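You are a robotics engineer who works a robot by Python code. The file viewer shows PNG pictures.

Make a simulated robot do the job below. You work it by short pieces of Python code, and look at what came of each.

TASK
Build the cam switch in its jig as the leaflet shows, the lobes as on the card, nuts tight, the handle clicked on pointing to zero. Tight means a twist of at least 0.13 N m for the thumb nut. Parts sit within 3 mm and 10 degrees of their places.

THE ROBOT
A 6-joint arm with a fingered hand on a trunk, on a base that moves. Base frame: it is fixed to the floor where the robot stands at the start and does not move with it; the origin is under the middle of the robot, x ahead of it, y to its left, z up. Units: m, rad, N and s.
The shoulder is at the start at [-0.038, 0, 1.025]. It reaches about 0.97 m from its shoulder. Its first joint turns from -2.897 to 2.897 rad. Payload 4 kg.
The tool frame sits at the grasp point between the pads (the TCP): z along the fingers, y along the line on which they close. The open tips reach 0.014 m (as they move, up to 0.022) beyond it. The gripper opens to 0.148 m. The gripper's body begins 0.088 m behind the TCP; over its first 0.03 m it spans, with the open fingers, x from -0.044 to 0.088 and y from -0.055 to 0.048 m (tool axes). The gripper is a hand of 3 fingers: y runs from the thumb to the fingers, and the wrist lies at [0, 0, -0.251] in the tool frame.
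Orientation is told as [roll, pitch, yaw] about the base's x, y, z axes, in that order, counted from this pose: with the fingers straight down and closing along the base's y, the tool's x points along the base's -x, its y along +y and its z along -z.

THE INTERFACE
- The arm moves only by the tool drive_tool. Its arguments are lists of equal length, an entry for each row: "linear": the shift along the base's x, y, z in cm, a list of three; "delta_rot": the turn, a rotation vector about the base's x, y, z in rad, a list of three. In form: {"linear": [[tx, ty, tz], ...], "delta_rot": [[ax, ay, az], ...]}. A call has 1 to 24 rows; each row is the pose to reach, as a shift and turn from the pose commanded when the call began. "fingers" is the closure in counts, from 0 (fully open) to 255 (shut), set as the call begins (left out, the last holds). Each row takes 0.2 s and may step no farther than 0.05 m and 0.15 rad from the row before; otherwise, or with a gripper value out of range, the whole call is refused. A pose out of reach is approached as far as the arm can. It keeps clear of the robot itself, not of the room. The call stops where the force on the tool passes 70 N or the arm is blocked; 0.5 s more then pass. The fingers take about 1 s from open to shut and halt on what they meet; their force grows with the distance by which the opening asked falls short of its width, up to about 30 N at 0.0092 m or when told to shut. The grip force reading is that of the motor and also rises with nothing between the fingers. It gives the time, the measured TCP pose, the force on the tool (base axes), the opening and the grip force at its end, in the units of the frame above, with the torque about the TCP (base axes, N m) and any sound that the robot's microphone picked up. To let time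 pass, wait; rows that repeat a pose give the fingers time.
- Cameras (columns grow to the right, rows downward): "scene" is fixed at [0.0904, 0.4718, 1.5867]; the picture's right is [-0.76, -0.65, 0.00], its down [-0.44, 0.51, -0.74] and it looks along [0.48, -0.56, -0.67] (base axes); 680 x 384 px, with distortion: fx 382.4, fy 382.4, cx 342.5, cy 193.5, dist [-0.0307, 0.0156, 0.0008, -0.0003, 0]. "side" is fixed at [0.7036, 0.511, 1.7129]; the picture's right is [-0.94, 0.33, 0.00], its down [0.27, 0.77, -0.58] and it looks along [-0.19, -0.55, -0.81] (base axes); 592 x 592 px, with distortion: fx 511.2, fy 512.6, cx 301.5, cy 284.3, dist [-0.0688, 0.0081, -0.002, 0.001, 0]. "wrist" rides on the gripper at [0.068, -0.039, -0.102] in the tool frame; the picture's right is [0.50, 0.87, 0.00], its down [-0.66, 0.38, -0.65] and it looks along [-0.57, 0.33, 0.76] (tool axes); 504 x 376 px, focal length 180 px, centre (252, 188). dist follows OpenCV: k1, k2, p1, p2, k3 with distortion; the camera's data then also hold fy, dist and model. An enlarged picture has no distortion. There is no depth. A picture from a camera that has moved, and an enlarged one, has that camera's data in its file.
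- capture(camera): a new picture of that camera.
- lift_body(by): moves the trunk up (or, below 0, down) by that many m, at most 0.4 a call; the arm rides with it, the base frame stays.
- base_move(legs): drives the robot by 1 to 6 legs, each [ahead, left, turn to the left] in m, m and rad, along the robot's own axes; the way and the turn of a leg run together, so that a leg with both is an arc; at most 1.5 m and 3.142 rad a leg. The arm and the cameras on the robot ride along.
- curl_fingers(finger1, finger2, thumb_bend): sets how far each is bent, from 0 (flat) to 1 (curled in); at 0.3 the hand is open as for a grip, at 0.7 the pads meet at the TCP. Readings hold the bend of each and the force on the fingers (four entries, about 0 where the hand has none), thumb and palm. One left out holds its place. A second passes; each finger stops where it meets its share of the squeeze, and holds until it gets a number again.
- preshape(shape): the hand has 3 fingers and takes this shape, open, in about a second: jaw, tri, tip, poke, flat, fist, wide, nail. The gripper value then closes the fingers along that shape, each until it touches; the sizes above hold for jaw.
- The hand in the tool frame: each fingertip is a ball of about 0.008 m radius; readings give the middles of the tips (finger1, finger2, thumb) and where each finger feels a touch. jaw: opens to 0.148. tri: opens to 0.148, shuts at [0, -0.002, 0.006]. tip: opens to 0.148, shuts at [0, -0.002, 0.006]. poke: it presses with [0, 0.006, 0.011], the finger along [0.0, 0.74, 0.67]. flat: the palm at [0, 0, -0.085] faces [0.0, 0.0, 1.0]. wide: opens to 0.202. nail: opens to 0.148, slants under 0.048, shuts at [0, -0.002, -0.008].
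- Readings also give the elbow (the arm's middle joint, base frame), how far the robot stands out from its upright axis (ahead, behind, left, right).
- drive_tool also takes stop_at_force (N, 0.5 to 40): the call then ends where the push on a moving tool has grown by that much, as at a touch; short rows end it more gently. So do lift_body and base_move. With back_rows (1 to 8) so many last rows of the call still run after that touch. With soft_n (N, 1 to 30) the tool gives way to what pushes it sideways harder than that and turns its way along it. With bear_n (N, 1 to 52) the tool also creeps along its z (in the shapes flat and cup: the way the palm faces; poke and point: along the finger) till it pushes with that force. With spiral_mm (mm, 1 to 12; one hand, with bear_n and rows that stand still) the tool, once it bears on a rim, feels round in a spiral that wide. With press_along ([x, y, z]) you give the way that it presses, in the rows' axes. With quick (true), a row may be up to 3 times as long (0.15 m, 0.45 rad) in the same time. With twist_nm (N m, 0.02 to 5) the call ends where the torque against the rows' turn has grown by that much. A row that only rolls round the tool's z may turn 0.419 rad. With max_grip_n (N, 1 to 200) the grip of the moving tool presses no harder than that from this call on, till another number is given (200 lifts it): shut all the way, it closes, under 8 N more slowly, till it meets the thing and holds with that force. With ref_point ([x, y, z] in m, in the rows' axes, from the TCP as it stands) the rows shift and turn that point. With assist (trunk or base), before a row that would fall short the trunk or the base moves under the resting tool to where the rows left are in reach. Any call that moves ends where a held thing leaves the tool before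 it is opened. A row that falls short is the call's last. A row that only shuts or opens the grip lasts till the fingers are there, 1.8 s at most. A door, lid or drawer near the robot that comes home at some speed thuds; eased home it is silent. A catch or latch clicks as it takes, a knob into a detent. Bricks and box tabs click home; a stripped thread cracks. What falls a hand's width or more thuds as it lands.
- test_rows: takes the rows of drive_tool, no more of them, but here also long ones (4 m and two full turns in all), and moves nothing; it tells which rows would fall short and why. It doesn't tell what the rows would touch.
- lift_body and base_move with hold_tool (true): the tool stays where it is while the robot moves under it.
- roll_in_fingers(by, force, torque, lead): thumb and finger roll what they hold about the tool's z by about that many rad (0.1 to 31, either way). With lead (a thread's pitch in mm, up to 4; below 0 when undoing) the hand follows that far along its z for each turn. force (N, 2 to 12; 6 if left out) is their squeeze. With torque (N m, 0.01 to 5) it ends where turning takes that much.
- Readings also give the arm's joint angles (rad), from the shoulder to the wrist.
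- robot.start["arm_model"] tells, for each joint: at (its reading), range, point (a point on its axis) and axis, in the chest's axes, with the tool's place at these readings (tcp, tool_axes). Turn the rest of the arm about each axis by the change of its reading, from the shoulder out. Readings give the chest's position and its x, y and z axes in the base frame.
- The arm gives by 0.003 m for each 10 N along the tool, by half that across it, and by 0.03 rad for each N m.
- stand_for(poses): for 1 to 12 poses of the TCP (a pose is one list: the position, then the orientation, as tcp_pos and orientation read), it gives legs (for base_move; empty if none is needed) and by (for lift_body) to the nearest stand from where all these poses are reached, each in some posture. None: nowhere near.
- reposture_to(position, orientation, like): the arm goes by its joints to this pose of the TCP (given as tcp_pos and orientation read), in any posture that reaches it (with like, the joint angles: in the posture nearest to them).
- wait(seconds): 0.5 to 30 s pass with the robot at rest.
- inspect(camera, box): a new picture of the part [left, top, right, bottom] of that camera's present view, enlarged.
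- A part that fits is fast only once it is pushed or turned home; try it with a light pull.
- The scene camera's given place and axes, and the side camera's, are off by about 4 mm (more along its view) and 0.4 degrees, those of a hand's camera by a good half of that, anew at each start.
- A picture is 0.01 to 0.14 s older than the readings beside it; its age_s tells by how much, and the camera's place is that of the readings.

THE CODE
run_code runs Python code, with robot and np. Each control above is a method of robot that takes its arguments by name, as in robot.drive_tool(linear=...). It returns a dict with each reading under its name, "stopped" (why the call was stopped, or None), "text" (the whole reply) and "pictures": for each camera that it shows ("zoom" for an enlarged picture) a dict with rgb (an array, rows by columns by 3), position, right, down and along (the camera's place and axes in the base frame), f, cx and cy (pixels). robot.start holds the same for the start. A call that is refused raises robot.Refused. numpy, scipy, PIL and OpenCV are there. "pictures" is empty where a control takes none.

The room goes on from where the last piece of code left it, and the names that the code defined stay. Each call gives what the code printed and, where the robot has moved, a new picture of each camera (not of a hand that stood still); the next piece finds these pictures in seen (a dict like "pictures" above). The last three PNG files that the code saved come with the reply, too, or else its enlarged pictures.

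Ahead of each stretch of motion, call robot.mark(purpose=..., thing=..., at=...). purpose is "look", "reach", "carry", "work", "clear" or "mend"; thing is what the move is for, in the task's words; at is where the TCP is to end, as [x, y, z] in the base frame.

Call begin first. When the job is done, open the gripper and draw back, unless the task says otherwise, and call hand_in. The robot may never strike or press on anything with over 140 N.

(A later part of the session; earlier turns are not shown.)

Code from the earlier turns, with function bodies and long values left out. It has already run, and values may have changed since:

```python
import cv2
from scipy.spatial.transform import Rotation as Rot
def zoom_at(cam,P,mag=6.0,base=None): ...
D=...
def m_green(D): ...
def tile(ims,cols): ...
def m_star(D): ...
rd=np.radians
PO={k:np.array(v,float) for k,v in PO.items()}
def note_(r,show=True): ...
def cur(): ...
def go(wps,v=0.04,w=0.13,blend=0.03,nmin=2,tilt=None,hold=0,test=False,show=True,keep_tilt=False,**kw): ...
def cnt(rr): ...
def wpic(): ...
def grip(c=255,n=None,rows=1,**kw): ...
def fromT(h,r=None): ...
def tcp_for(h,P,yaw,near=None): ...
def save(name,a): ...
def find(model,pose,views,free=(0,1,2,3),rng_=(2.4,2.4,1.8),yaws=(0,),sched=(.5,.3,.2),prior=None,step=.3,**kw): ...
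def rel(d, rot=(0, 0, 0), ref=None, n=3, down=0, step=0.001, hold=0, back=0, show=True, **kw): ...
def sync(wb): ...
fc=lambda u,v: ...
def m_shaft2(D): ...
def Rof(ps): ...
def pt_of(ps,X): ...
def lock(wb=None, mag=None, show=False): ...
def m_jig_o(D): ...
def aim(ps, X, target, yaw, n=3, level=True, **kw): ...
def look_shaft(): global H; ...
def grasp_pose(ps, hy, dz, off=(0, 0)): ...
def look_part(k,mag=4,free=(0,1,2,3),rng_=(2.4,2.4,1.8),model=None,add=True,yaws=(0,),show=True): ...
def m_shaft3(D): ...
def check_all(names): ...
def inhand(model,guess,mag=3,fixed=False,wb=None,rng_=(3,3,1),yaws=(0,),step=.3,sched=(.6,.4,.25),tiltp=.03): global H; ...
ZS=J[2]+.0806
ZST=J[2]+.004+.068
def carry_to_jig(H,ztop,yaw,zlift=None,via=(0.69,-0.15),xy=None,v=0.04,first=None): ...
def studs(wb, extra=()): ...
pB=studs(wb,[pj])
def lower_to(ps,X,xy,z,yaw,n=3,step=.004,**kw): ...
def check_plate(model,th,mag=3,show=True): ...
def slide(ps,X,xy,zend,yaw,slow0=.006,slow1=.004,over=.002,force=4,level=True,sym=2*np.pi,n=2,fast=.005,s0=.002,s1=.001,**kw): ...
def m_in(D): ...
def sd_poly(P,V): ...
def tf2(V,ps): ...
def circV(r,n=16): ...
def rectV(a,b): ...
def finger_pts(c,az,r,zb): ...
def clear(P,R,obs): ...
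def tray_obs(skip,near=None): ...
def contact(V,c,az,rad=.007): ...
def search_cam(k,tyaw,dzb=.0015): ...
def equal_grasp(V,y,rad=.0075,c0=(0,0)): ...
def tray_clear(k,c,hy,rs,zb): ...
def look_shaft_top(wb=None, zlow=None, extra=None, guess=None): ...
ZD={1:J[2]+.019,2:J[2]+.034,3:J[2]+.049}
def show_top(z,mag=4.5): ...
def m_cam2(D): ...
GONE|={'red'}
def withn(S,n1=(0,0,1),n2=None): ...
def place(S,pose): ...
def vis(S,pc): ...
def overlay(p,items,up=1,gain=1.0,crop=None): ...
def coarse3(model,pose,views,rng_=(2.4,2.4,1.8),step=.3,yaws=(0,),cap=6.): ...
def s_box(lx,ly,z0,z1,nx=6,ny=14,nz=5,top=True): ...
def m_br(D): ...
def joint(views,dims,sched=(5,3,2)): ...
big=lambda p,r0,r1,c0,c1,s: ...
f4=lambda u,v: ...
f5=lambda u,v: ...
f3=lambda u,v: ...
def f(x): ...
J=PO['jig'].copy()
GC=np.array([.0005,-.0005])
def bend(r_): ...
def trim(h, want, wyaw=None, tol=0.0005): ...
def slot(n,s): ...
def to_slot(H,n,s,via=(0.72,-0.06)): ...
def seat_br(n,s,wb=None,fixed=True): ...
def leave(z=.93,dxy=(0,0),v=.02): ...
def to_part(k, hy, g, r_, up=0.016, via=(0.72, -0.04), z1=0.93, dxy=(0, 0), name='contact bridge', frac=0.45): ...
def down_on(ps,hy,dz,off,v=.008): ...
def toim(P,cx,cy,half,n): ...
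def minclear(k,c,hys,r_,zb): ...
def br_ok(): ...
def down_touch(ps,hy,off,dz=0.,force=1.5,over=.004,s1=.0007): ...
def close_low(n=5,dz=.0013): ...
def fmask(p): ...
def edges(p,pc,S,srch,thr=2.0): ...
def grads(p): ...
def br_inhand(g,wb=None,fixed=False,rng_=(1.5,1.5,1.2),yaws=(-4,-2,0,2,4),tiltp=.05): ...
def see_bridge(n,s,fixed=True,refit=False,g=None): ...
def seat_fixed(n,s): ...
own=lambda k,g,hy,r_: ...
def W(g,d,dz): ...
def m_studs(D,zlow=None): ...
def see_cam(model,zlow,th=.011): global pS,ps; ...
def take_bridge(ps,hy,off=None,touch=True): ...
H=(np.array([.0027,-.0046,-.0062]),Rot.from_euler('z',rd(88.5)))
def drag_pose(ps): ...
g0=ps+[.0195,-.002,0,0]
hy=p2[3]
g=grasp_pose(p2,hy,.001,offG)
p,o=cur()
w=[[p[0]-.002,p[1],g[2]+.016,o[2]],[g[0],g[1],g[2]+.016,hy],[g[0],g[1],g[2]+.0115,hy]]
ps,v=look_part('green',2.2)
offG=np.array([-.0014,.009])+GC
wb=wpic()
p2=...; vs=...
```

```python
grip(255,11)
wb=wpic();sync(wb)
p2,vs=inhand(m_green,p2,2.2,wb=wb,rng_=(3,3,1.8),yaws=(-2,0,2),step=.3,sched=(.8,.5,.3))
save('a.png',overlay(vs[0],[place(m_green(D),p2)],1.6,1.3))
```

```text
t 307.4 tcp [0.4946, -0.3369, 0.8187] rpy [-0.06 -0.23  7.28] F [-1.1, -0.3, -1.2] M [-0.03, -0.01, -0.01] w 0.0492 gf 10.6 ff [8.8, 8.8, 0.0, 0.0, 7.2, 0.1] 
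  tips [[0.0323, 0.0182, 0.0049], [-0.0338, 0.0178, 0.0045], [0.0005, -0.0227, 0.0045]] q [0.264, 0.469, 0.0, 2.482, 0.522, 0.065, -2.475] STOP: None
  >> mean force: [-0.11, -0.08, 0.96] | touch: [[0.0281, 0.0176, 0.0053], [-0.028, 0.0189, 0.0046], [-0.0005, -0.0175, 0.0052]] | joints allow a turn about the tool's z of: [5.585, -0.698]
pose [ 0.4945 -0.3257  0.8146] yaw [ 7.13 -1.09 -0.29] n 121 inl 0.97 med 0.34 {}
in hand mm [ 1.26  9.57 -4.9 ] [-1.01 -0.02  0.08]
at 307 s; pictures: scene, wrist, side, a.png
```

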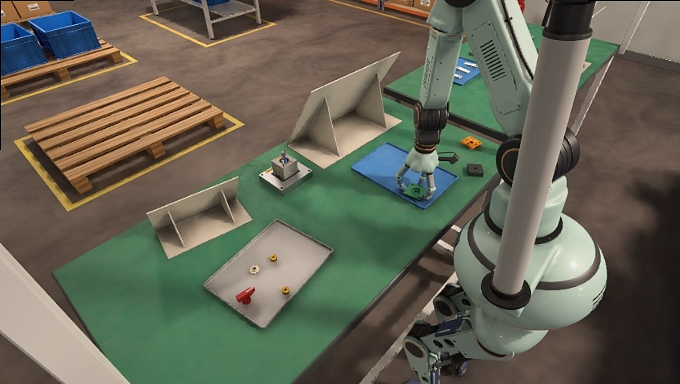

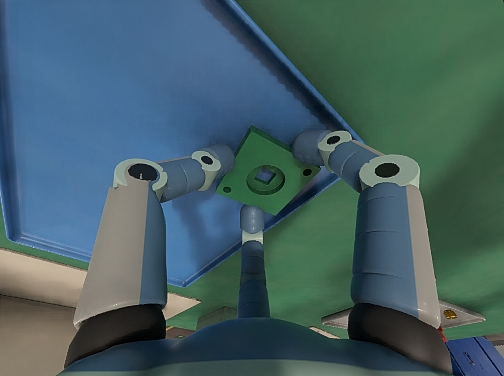

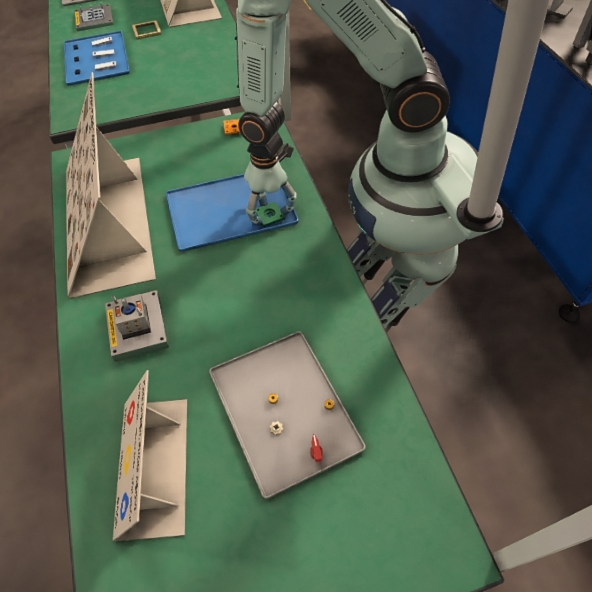

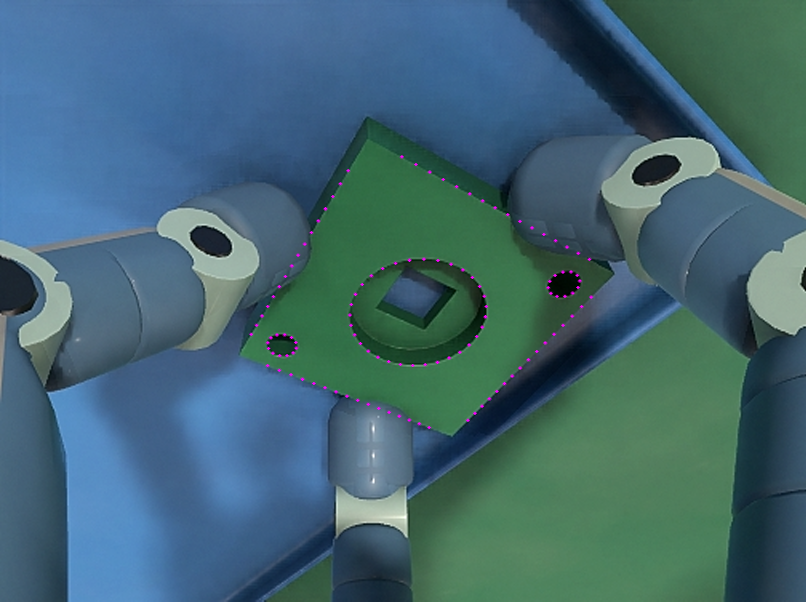

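```python
GONE.add('green')
tg=tcp_for(H,[J[0],J[1],ZD[3]+.010],J[3]);robot.mark(purpose='carry',thing='green detent plate onto the stack',at=[float(x) for x in tg[:3]])
r=carry_to_jig(H,ZS+.010+.007,J[3],via=(0.68,-0.14))
if not r['stopped']: ps=check_plate(m_green,.010,mag=2.2)
```

```text
t 311.1 tcp [0.8434, -0.1291, 0.9289] rpy [ 0.17  0.34 -1.78] F [-0.2, 0.5, -1.0] M [-0.03, -0.02, 0.02] w 0.0474 gf 11.0 ff [11.1, 11.3, 0.1, 0.1, 3.4, 0.0] 
  tips [[0.0333, 0.0191, 0.0048], [-0.033, 0.0195, 0.0049], [-0.0001, -0.0222, 0.0047]] q [-0.195, 0.843, 0.0, 1.073, -0.024, 1.1, -1.332] STOP: None
  >> touch: [[0.0284, 0.0188, 0.0053], [-0.028, 0.0193, 0.0045], [0.0001, -0.0165, 0.0043]] | joints allow a turn about the tool's z of: [4.189, -1.571]
lock [ 0.71 -0.31  0.55  0.03 -0.07  1.25] n 99 / 144
pose [ 0.8459 -0.1184  0.9233] yaw [-1.24 -0.52  0.42] n 329 inl 0.95 med 0.54 {}
in hand mm [ 1.55 11.24 -5.52] [-0.68 -0.03  0.56]
bottom-studs mm [-0.73  0.8  15.64] yaw 0.32 top-jig 97.64
at 311 s; pictures: scene, wrist, side, a.png
```

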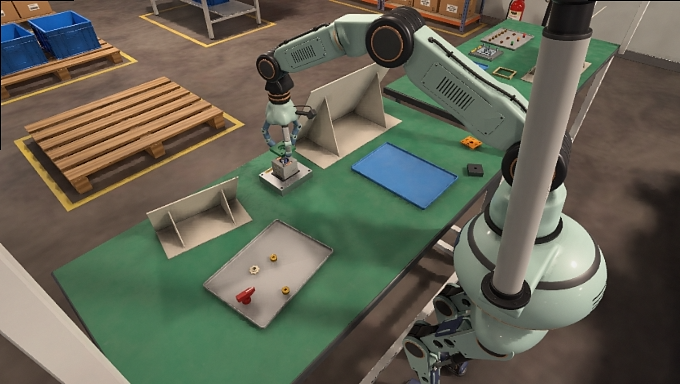

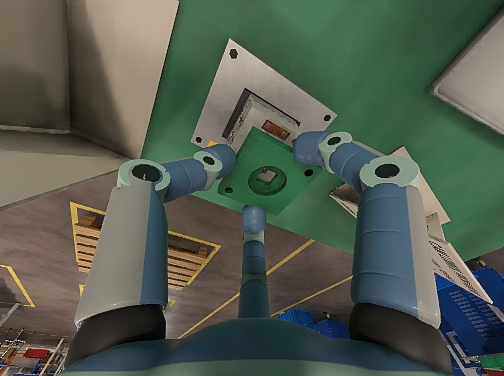

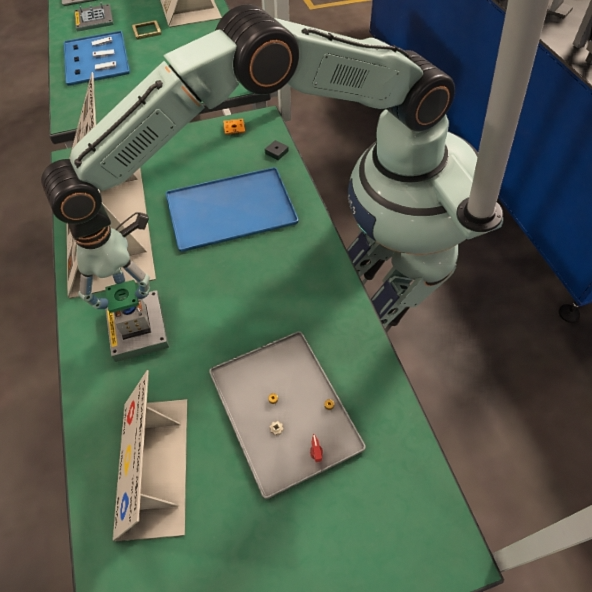

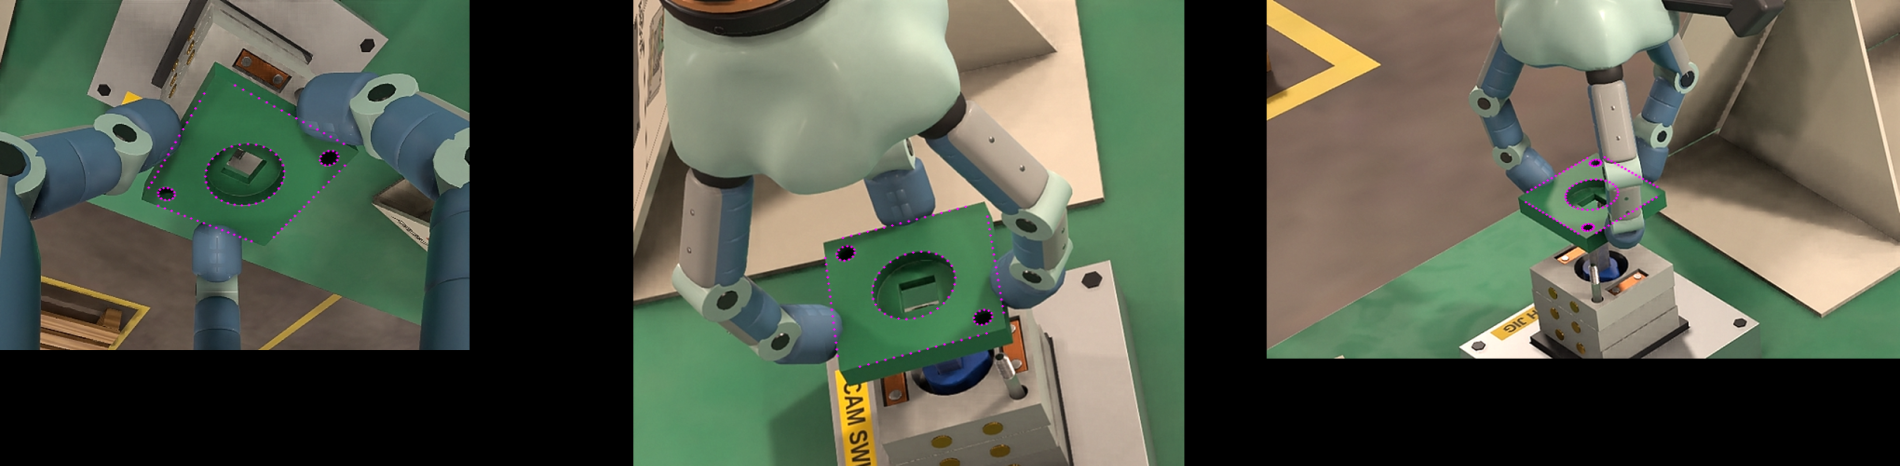

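```python
pB[:2]=J[:2]+[.0001,-.0001]
lower_to(ps,[0,0,-.010],pB[:2],ZST+.002,pB[3],n=1,step=.003,stop_at_force=4)
ps=check_plate(m_green,.010,mag=2.2)
```

```text
shift mm [ 0.54 -0.69 -0.5 ] turn deg [ 0.52 -0.42 -0.32]
t 312.6 tcp [0.8451, -0.1293, 0.9147] rpy [ 0.46  0.06 -1.89] F [-0.1, 0.2, -1.3] M [-0.01, -0.01, -0.04] w 0.0474 gf 10.6 ff [11.8, 11.6, 0.0, 0.0, 2.4, 0.0] 
  tips [[0.0333, 0.0191, 0.0048], [-0.0341, 0.0207, 0.0052], [-0.0001, -0.0222, 0.0047]] q [-0.192, 0.859, 0.0, 1.084, -0.021, 1.066, -1.335] STOP: None
  >> touch: [[0.0266, 0.0188, 0.0061], [-0.0296, 0.0195, 0.005], [0.0, -0.0155, 0.0052]] | joints allow a turn about the tool's z of: [4.363, -1.571]
lock [-1.11 -1.84 -1.47  0.07  0.07 -0.79] n 92 / 144
pose [ 0.8474 -0.119   0.9101] yaw [-1.62 -0.07 -0.03] n 331 inl 0.94 med 0.56 {}
in hand mm [ 1.59 11.29 -5.42] [-0.53 -0.1   0.22]
bottom-studs mm [1.07 0.19 2.44] yaw -0.05 top-jig 84.44
at 313 s; pictures: scene, wrist, side, a.png
```

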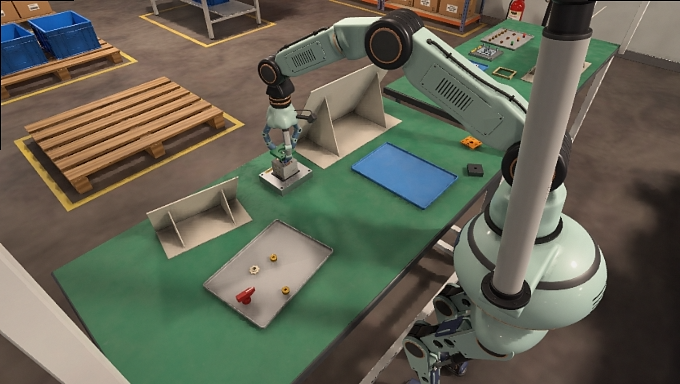

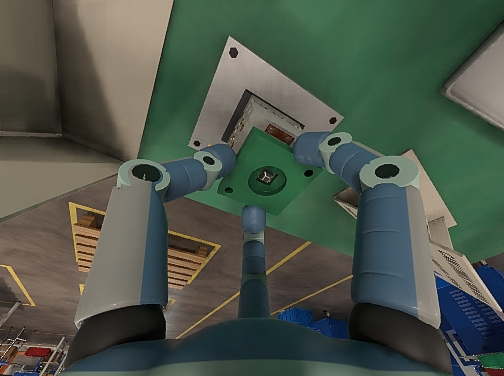

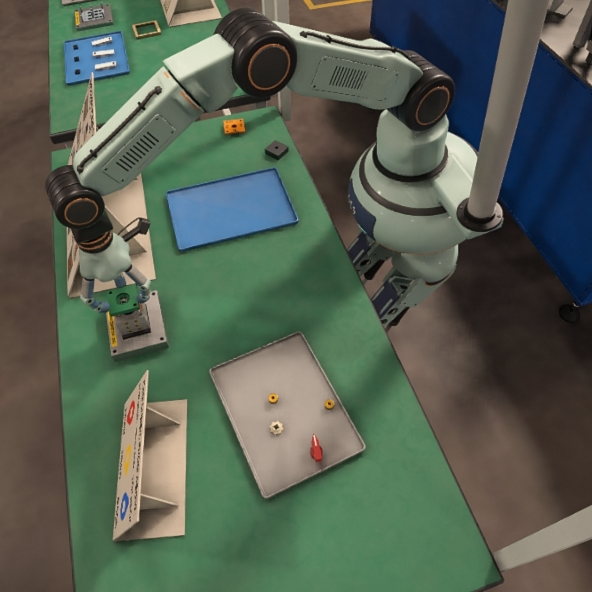

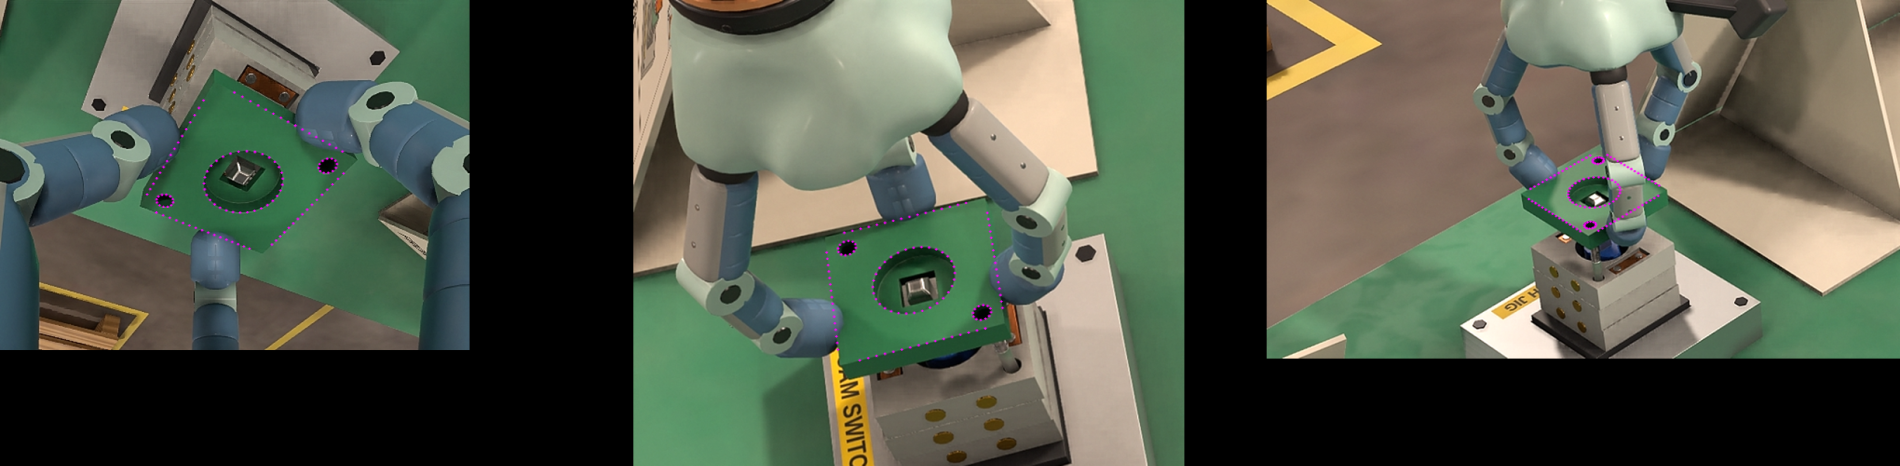

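```python
slide(ps,[0,0,-.010],pB[:2],ZD[3],pB[3],sym=np.pi,n=1,slow0=.008,slow1=.003,over=.004,force=5,fast=.004)
ps=check_plate(m_green,.010,mag=2.2)
```

```text
shift mm [-1.07 -0.19  0.  ] turn [0.07 0.03 0.05] down 25.4
t 316.4 tcp [0.844, -0.1313, 0.8947] rpy [ 0.63 -0.34 -1.78] F [-0.5, -0.8, 10.3] M [0.04, 0.01, -0.04] w 0.0387 gf 10.8 ff [8.6, 10.4, 0.0, 0.0, 7.9, 0.0] 
  tips [[0.0292, 0.0123, 0.0045], [-0.0301, 0.0133, 0.0059], [0.0003, -0.0141, 0.0028]] q [-0.188, 0.881, 0.0, 1.101, -0.019, 1.021, -1.337] STOP: stopped in row 16: the force on the tool changed by as much as was asked; the commanded pose now lies on the row's line, as far along as the tool got
  >> touch: [[0.027, 0.015, 0.0125], [-0.0288, 0.0149, 0.0133], [-0.0002, -0.0151, 0.0103]] | joints allow a turn about the tool's z of: [4.363, -1.571] | stopped in row 16: the force on the tool changed by as much as was asked; the commanded pose now lies on the row's line, as far along as the tool got
lock [ 0.1  -0.55 -0.37  0.02  0.05  1.83] n 99 / 144
pose [ 0.8442 -0.121   0.8887] yaw [-1.38 -2.1  -0.15] n 194 inl 0.65 med 1.35 {}
in hand mm [-0.13 10.31 -6.26] [-2.69  0.08  0.52]
bottom-studs mm [ -2.14  -2.12 -18.97] yaw 0.18 top-jig 63.03
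at 316 s; pictures: scene, wrist, side, a.png
```

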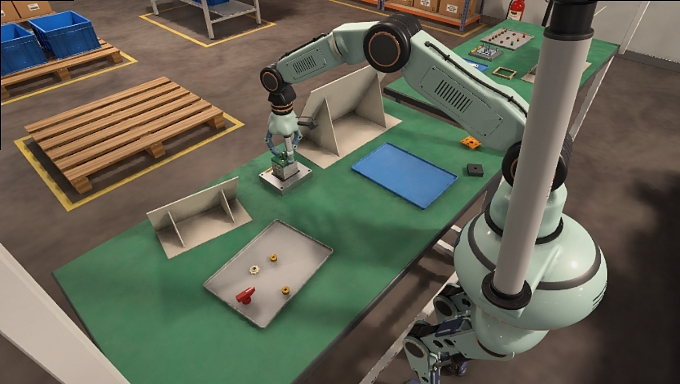

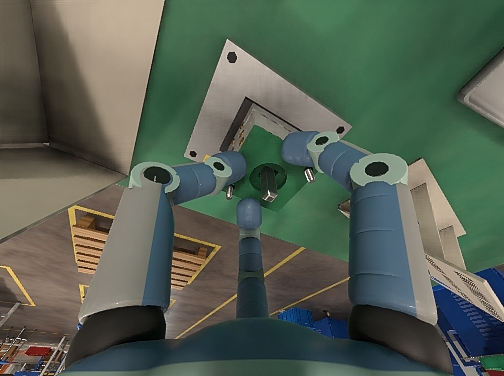

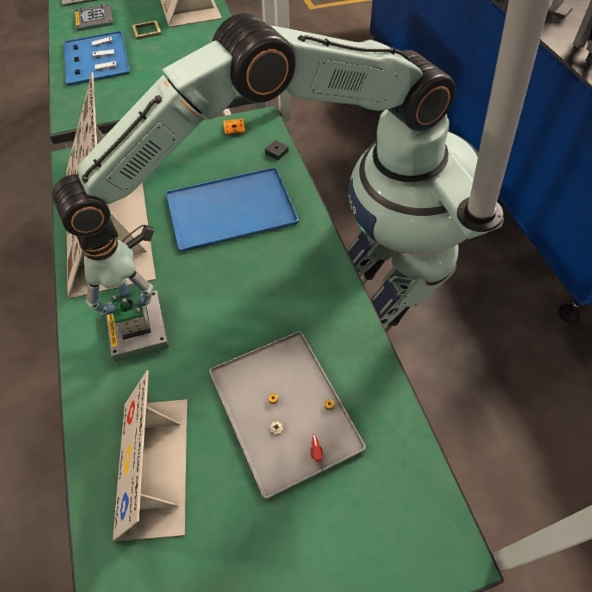

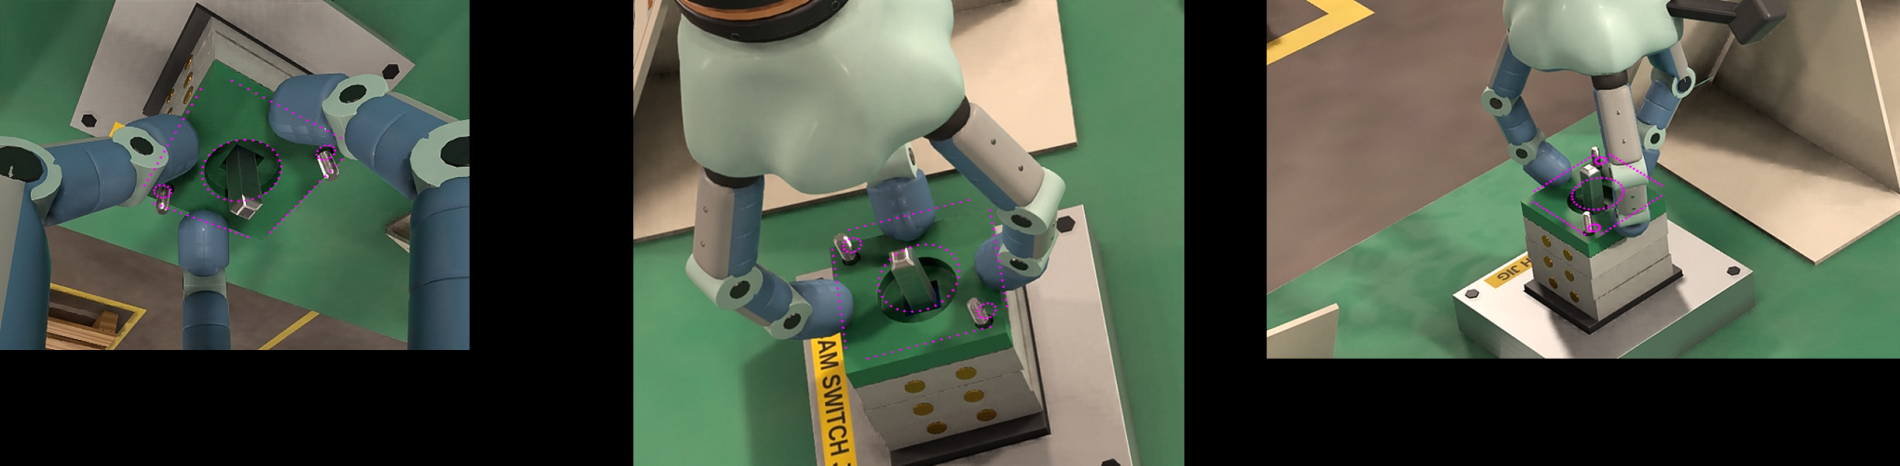

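```python
robot.mark(purpose='clear',thing='green detent plate',at=[0.844,-0.131,0.93])
rel([0,0,.008],n=2,hold=1,fingers=cnt(.040))
wb,pj=lock();g0=np.r_[J[:2],ZD[3]+.010,J[3]]
vs=[zoom_at('wrist',g0[:3],2.5,wb),zoom_at('side',g0[:3]),zoom_at('scene',g0[:3])]
pG=find(m_green,np.r_[g0,0,0],vs,free=range(6),rng_=(2.1,2.1,2.1),yaws=(-1.5,0,1.5),sched=(.6,.4,.3));print(((pG[:3]-J[:3])*1e3).round(2))
save('a.png',tile([overlay(p,[place(m_green(D),pG)],1.3,1.5)[:620] for p in vs],3))
check_all(['star','nut1','nut2'])
v=zoom_at('side',PO['star'][:3]);save('b.png',overlay(v,[place(m_star(D),PO['star'])],4,1.2,800))
```

```text
t 317.3 tcp [0.844, -0.1294, 0.8975] rpy [ 0.57 -0.06 -1.89] F [0.6, 0.0, -0.3] M [0.0, -0.01, 0.01] w 0.0635 gf 0.0 ff [0.0, 0.0, 0.0, 0.2, 0.0, 0.0] 
  tips [[0.0362, 0.0197, 0.0055], [-0.0333, 0.0199, 0.0057], [-0.0001, -0.04, 0.0061]] q [-0.192, 0.876, 0.0, 1.103, -0.021, 1.031, -1.335] STOP: None
  >> joints allow a turn about the tool's z of: [4.363, -1.571]
lock [0.47 0.24 0.96 0.03 0.09 0.01] n 75 / 144
pose [ 0.8458 -0.1188  0.8848] yaw [-1.71  0.08 -0.11] n 308 inl 0.91 med 0.47 {}
[-0.45  0.34 59.12]
star [-0.  -0.1] -0.1 match 1.00 | nut1 [ 0.1 -0. ] 0.0 match 0.77 | nut2 [ 0.2 -0.1] 0.0 match 0.83 |
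at 317 s; pictures: scene, wrist, side, a.png, b.png
```

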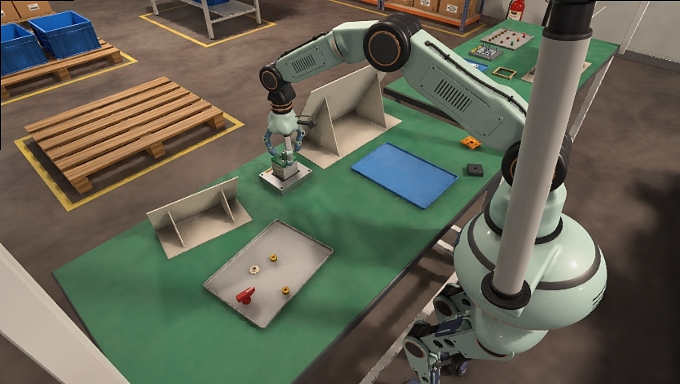

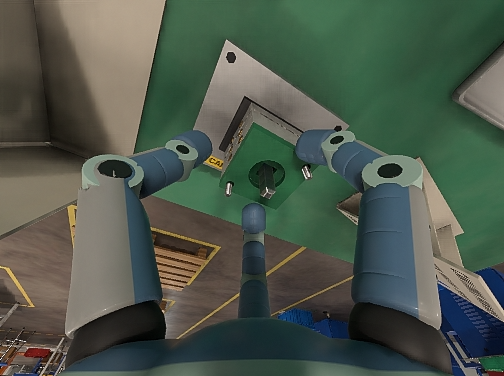

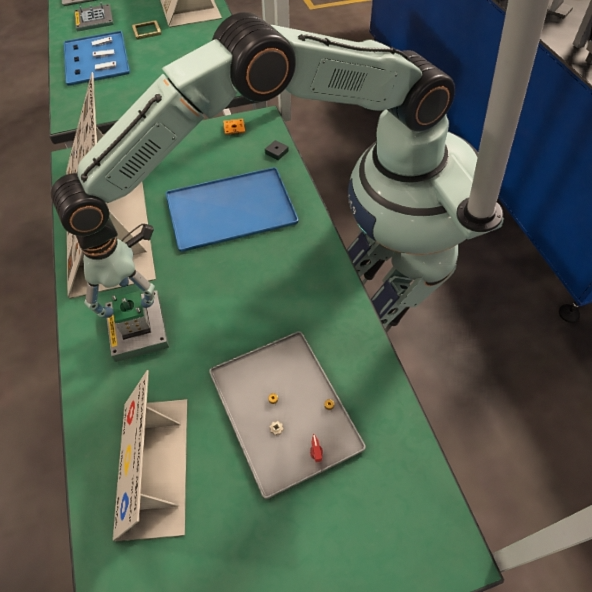

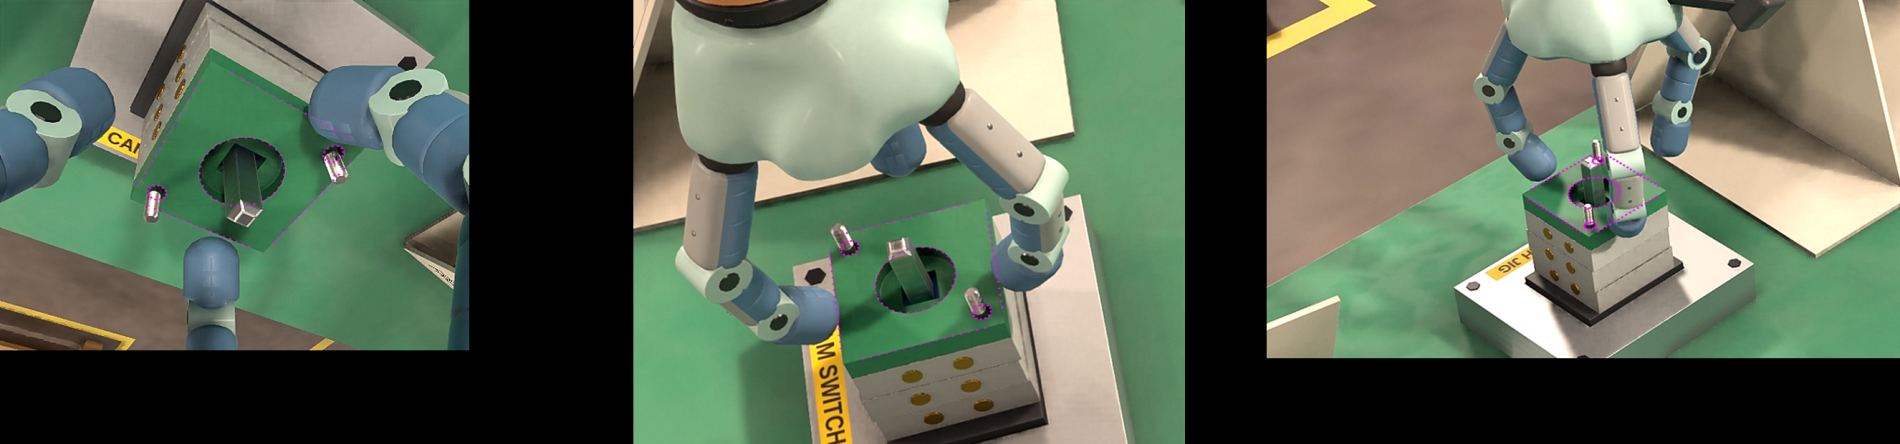

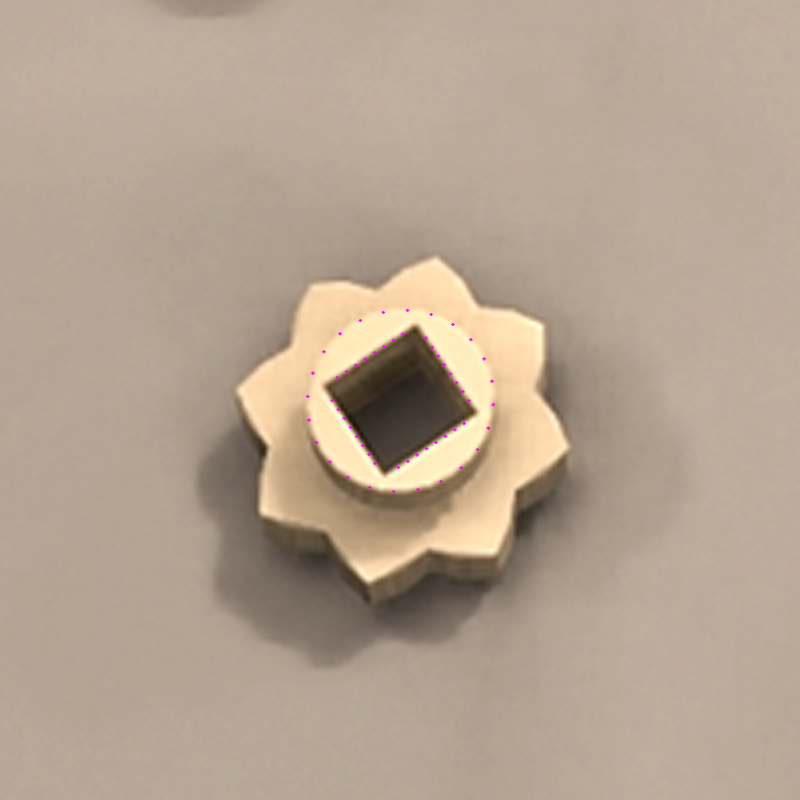

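```python
ZG=pG[2]
hy=rd(-89.6);g=np.r_[grasp_pose(PO['star'],hy,0,GC)[:2],.8165,hy]
robot.mark(purpose='reach',thing='star wheel',at=[float(x) for x in g[:3]])
note_(robot.preshape(shape='nail'))
r=to_part('star',hy,g,.0255,up=.020,via=(0.72,-0.03),name='star wheel',z1=.928)
ps,v=look_part('star',4,yaws=(-3,0,3))
P=cur()[0]
save('b.png',tile([np.clip(zoom_at('side',P)['rgb']*1.3,0,255),np.clip(zoom_at('scene',P)['rgb']*1.3,0,255)],2))
```

```text
t 318.2 tcp [0.844, -0.1294, 0.8976] rpy [ 0.46 -0.06 -1.89] F [-0.1, -0.4, -0.1] M [0.0, 0.0, 0.0] w 0.1406 gf 0.0 ff [0.0, 0.1, 0.1, 0.0, 0.0, 0.1] 
  tips [[0.0701, 0.04, 0.0062], [-0.0704, 0.0398, 0.0058], [0.0002, -0.0807, 0.0063]] q [-0.192, 0.876, 0.0, 1.101, -0.021, 1.031, -1.335] STOP: None
t 322.4 tcp [0.6379, 0.1832, 0.8362] rpy [ 6.00e-02 -6.00e-02 -8.95e+01] F [0.1, 0.3, -0.2] M [-0.03, 0.01, 0.01] w 0.0353 gf 0.1 ff [0.1, 0.0, 0.0, 0.0, 0.1, 0.0] 
  tips [[0.0218, 0.0124, -0.0081], [-0.0221, 0.0123, -0.0077], [0.0003, -0.0248, -0.0078]] q [-0.785, 0.916, 0.0, 1.3, -0.129, 0.833, 0.864] STOP: None
  >> joints allow a turn about the tool's z of: [2.094, -3.84]
pose [0.6374 0.1812 0.8118] yaw [15.26] n 60 inl 0.95 med 0.2 {}
star seen - stored mm [-1.88 -0.23 -1.49] tcp(pic) [0.6389 0.1827 0.835 ]
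at 322 s; pictures: scene, wrist, side, a.png, b.png
```

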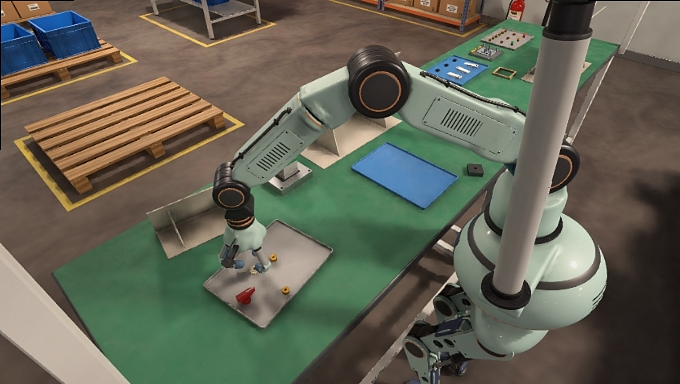

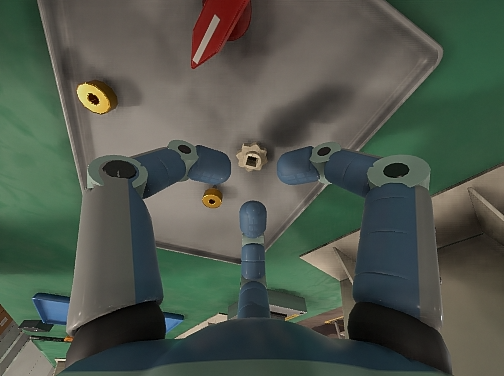

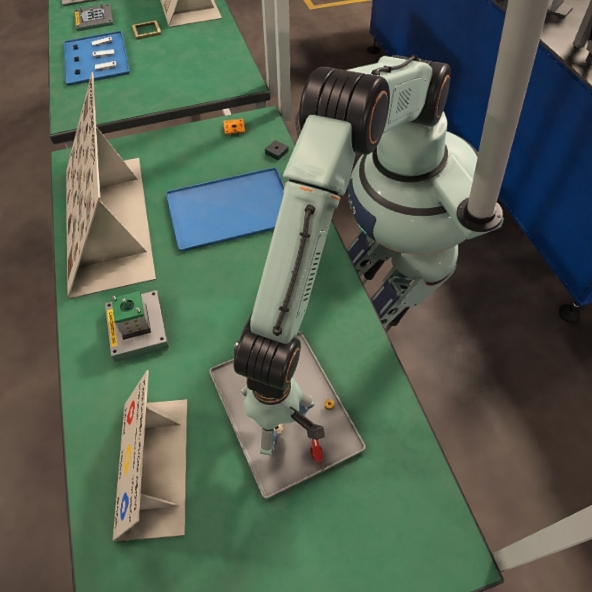

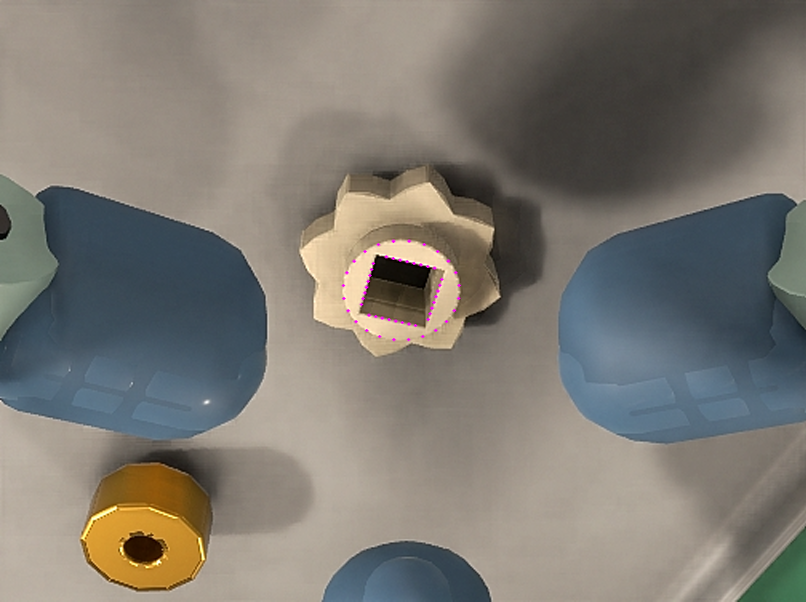

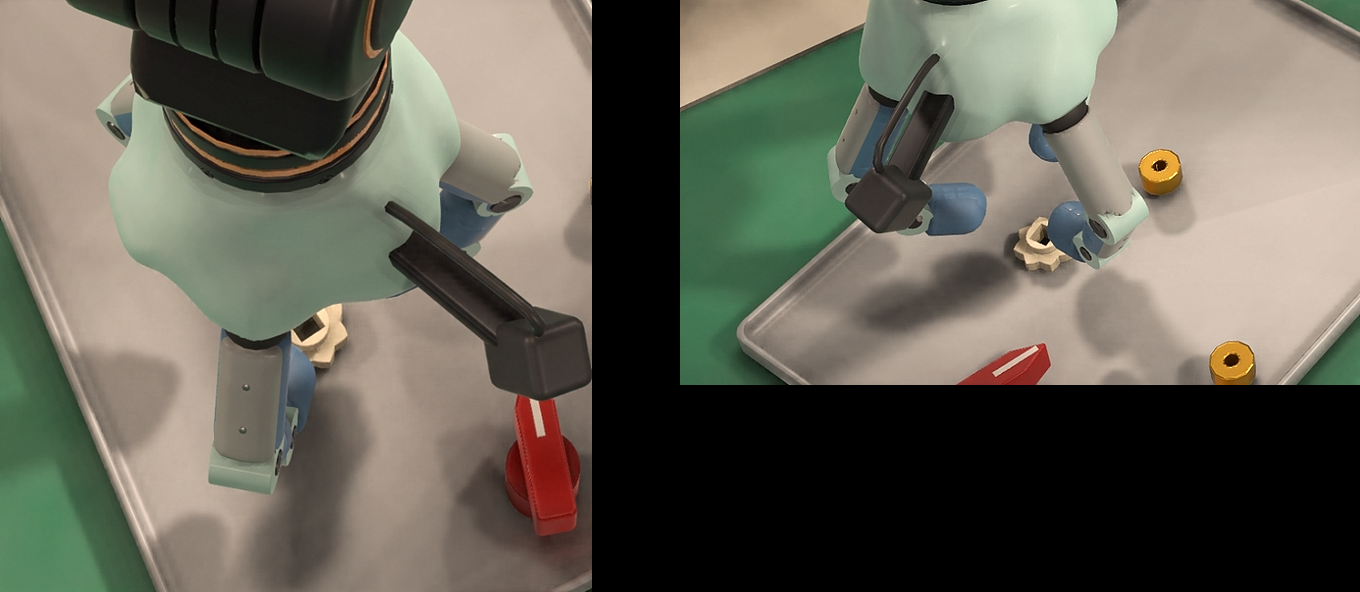

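```python
hy=ps[3]-rd(105)
down_touch(ps,hy,GC,dz=.0125,force=2.5,over=.005,s1=.001)
wb=wpic();sync(wb)
p2,vs=inhand(m_star,fromT((np.array([*GC,.008]),Rot.from_euler('z',rd(105)))),4,wb=wb,rng_=(2.4,2.4,2.4),yaws=(-3,0,3),sched=(.5,.3,.2),tiltp=.01)
save('a.png',overlay(zoom_at('wrist',p2[:3],3,wb),[place(m_star(D),p2)],1.8,1.2))
P=cur()[0];save('b.png',cv2.resize(np.clip(zoom_at('scene',P)['rgb']*1.3,0,255),None,fx=2.5,fy=2.5,interpolation=cv2.INTER_CUBIC))
```

```text
t 325.5 tcp [0.6389, 0.1827, 0.8046] rpy [ 6.00e-02  6.00e-02 -8.95e+01] F [0.2, -0.6, 0.5] M [0.01, 0.01, 0.0] w 0.0353 gf 0.0 ff [0.0, 0.4, 0.0, 0.0, 0.2, 0.0] 
  tips [[0.0218, 0.0124, -0.0081], [-0.0221, 0.0123, -0.0077], [0.0007, -0.0257, -0.0081]] q [-0.778, 0.972, 0.0, 1.292, -0.133, 0.785, 0.864] STOP: stopped in row 11: the force on the tool changed by as much as was asked; the commanded pose now lies on the row's line, as far along as the tool got
  >> touch: [-, [-0.0181, 0.0109, 0.0001], -] | joints allow a turn about the tool's z of: [2.094, -3.84] | stopped in row 11: the force on the tool changed by as much as was asked; the commanded pose now lies on the row's line, as far along as the tool got
pose [0.6378 0.1798 0.8124] yaw [ 1.547e+01 -9.000e-02 -1.000e-02] n 62 inl 0.98 med 0.21 {}
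in hand mm [-0.04 -1.37  8.86] [-8.0000e-02  1.9000e-01  1.0507e+02]
at 326 s; pictures: scene, wrist, side, a.png, b.png
```

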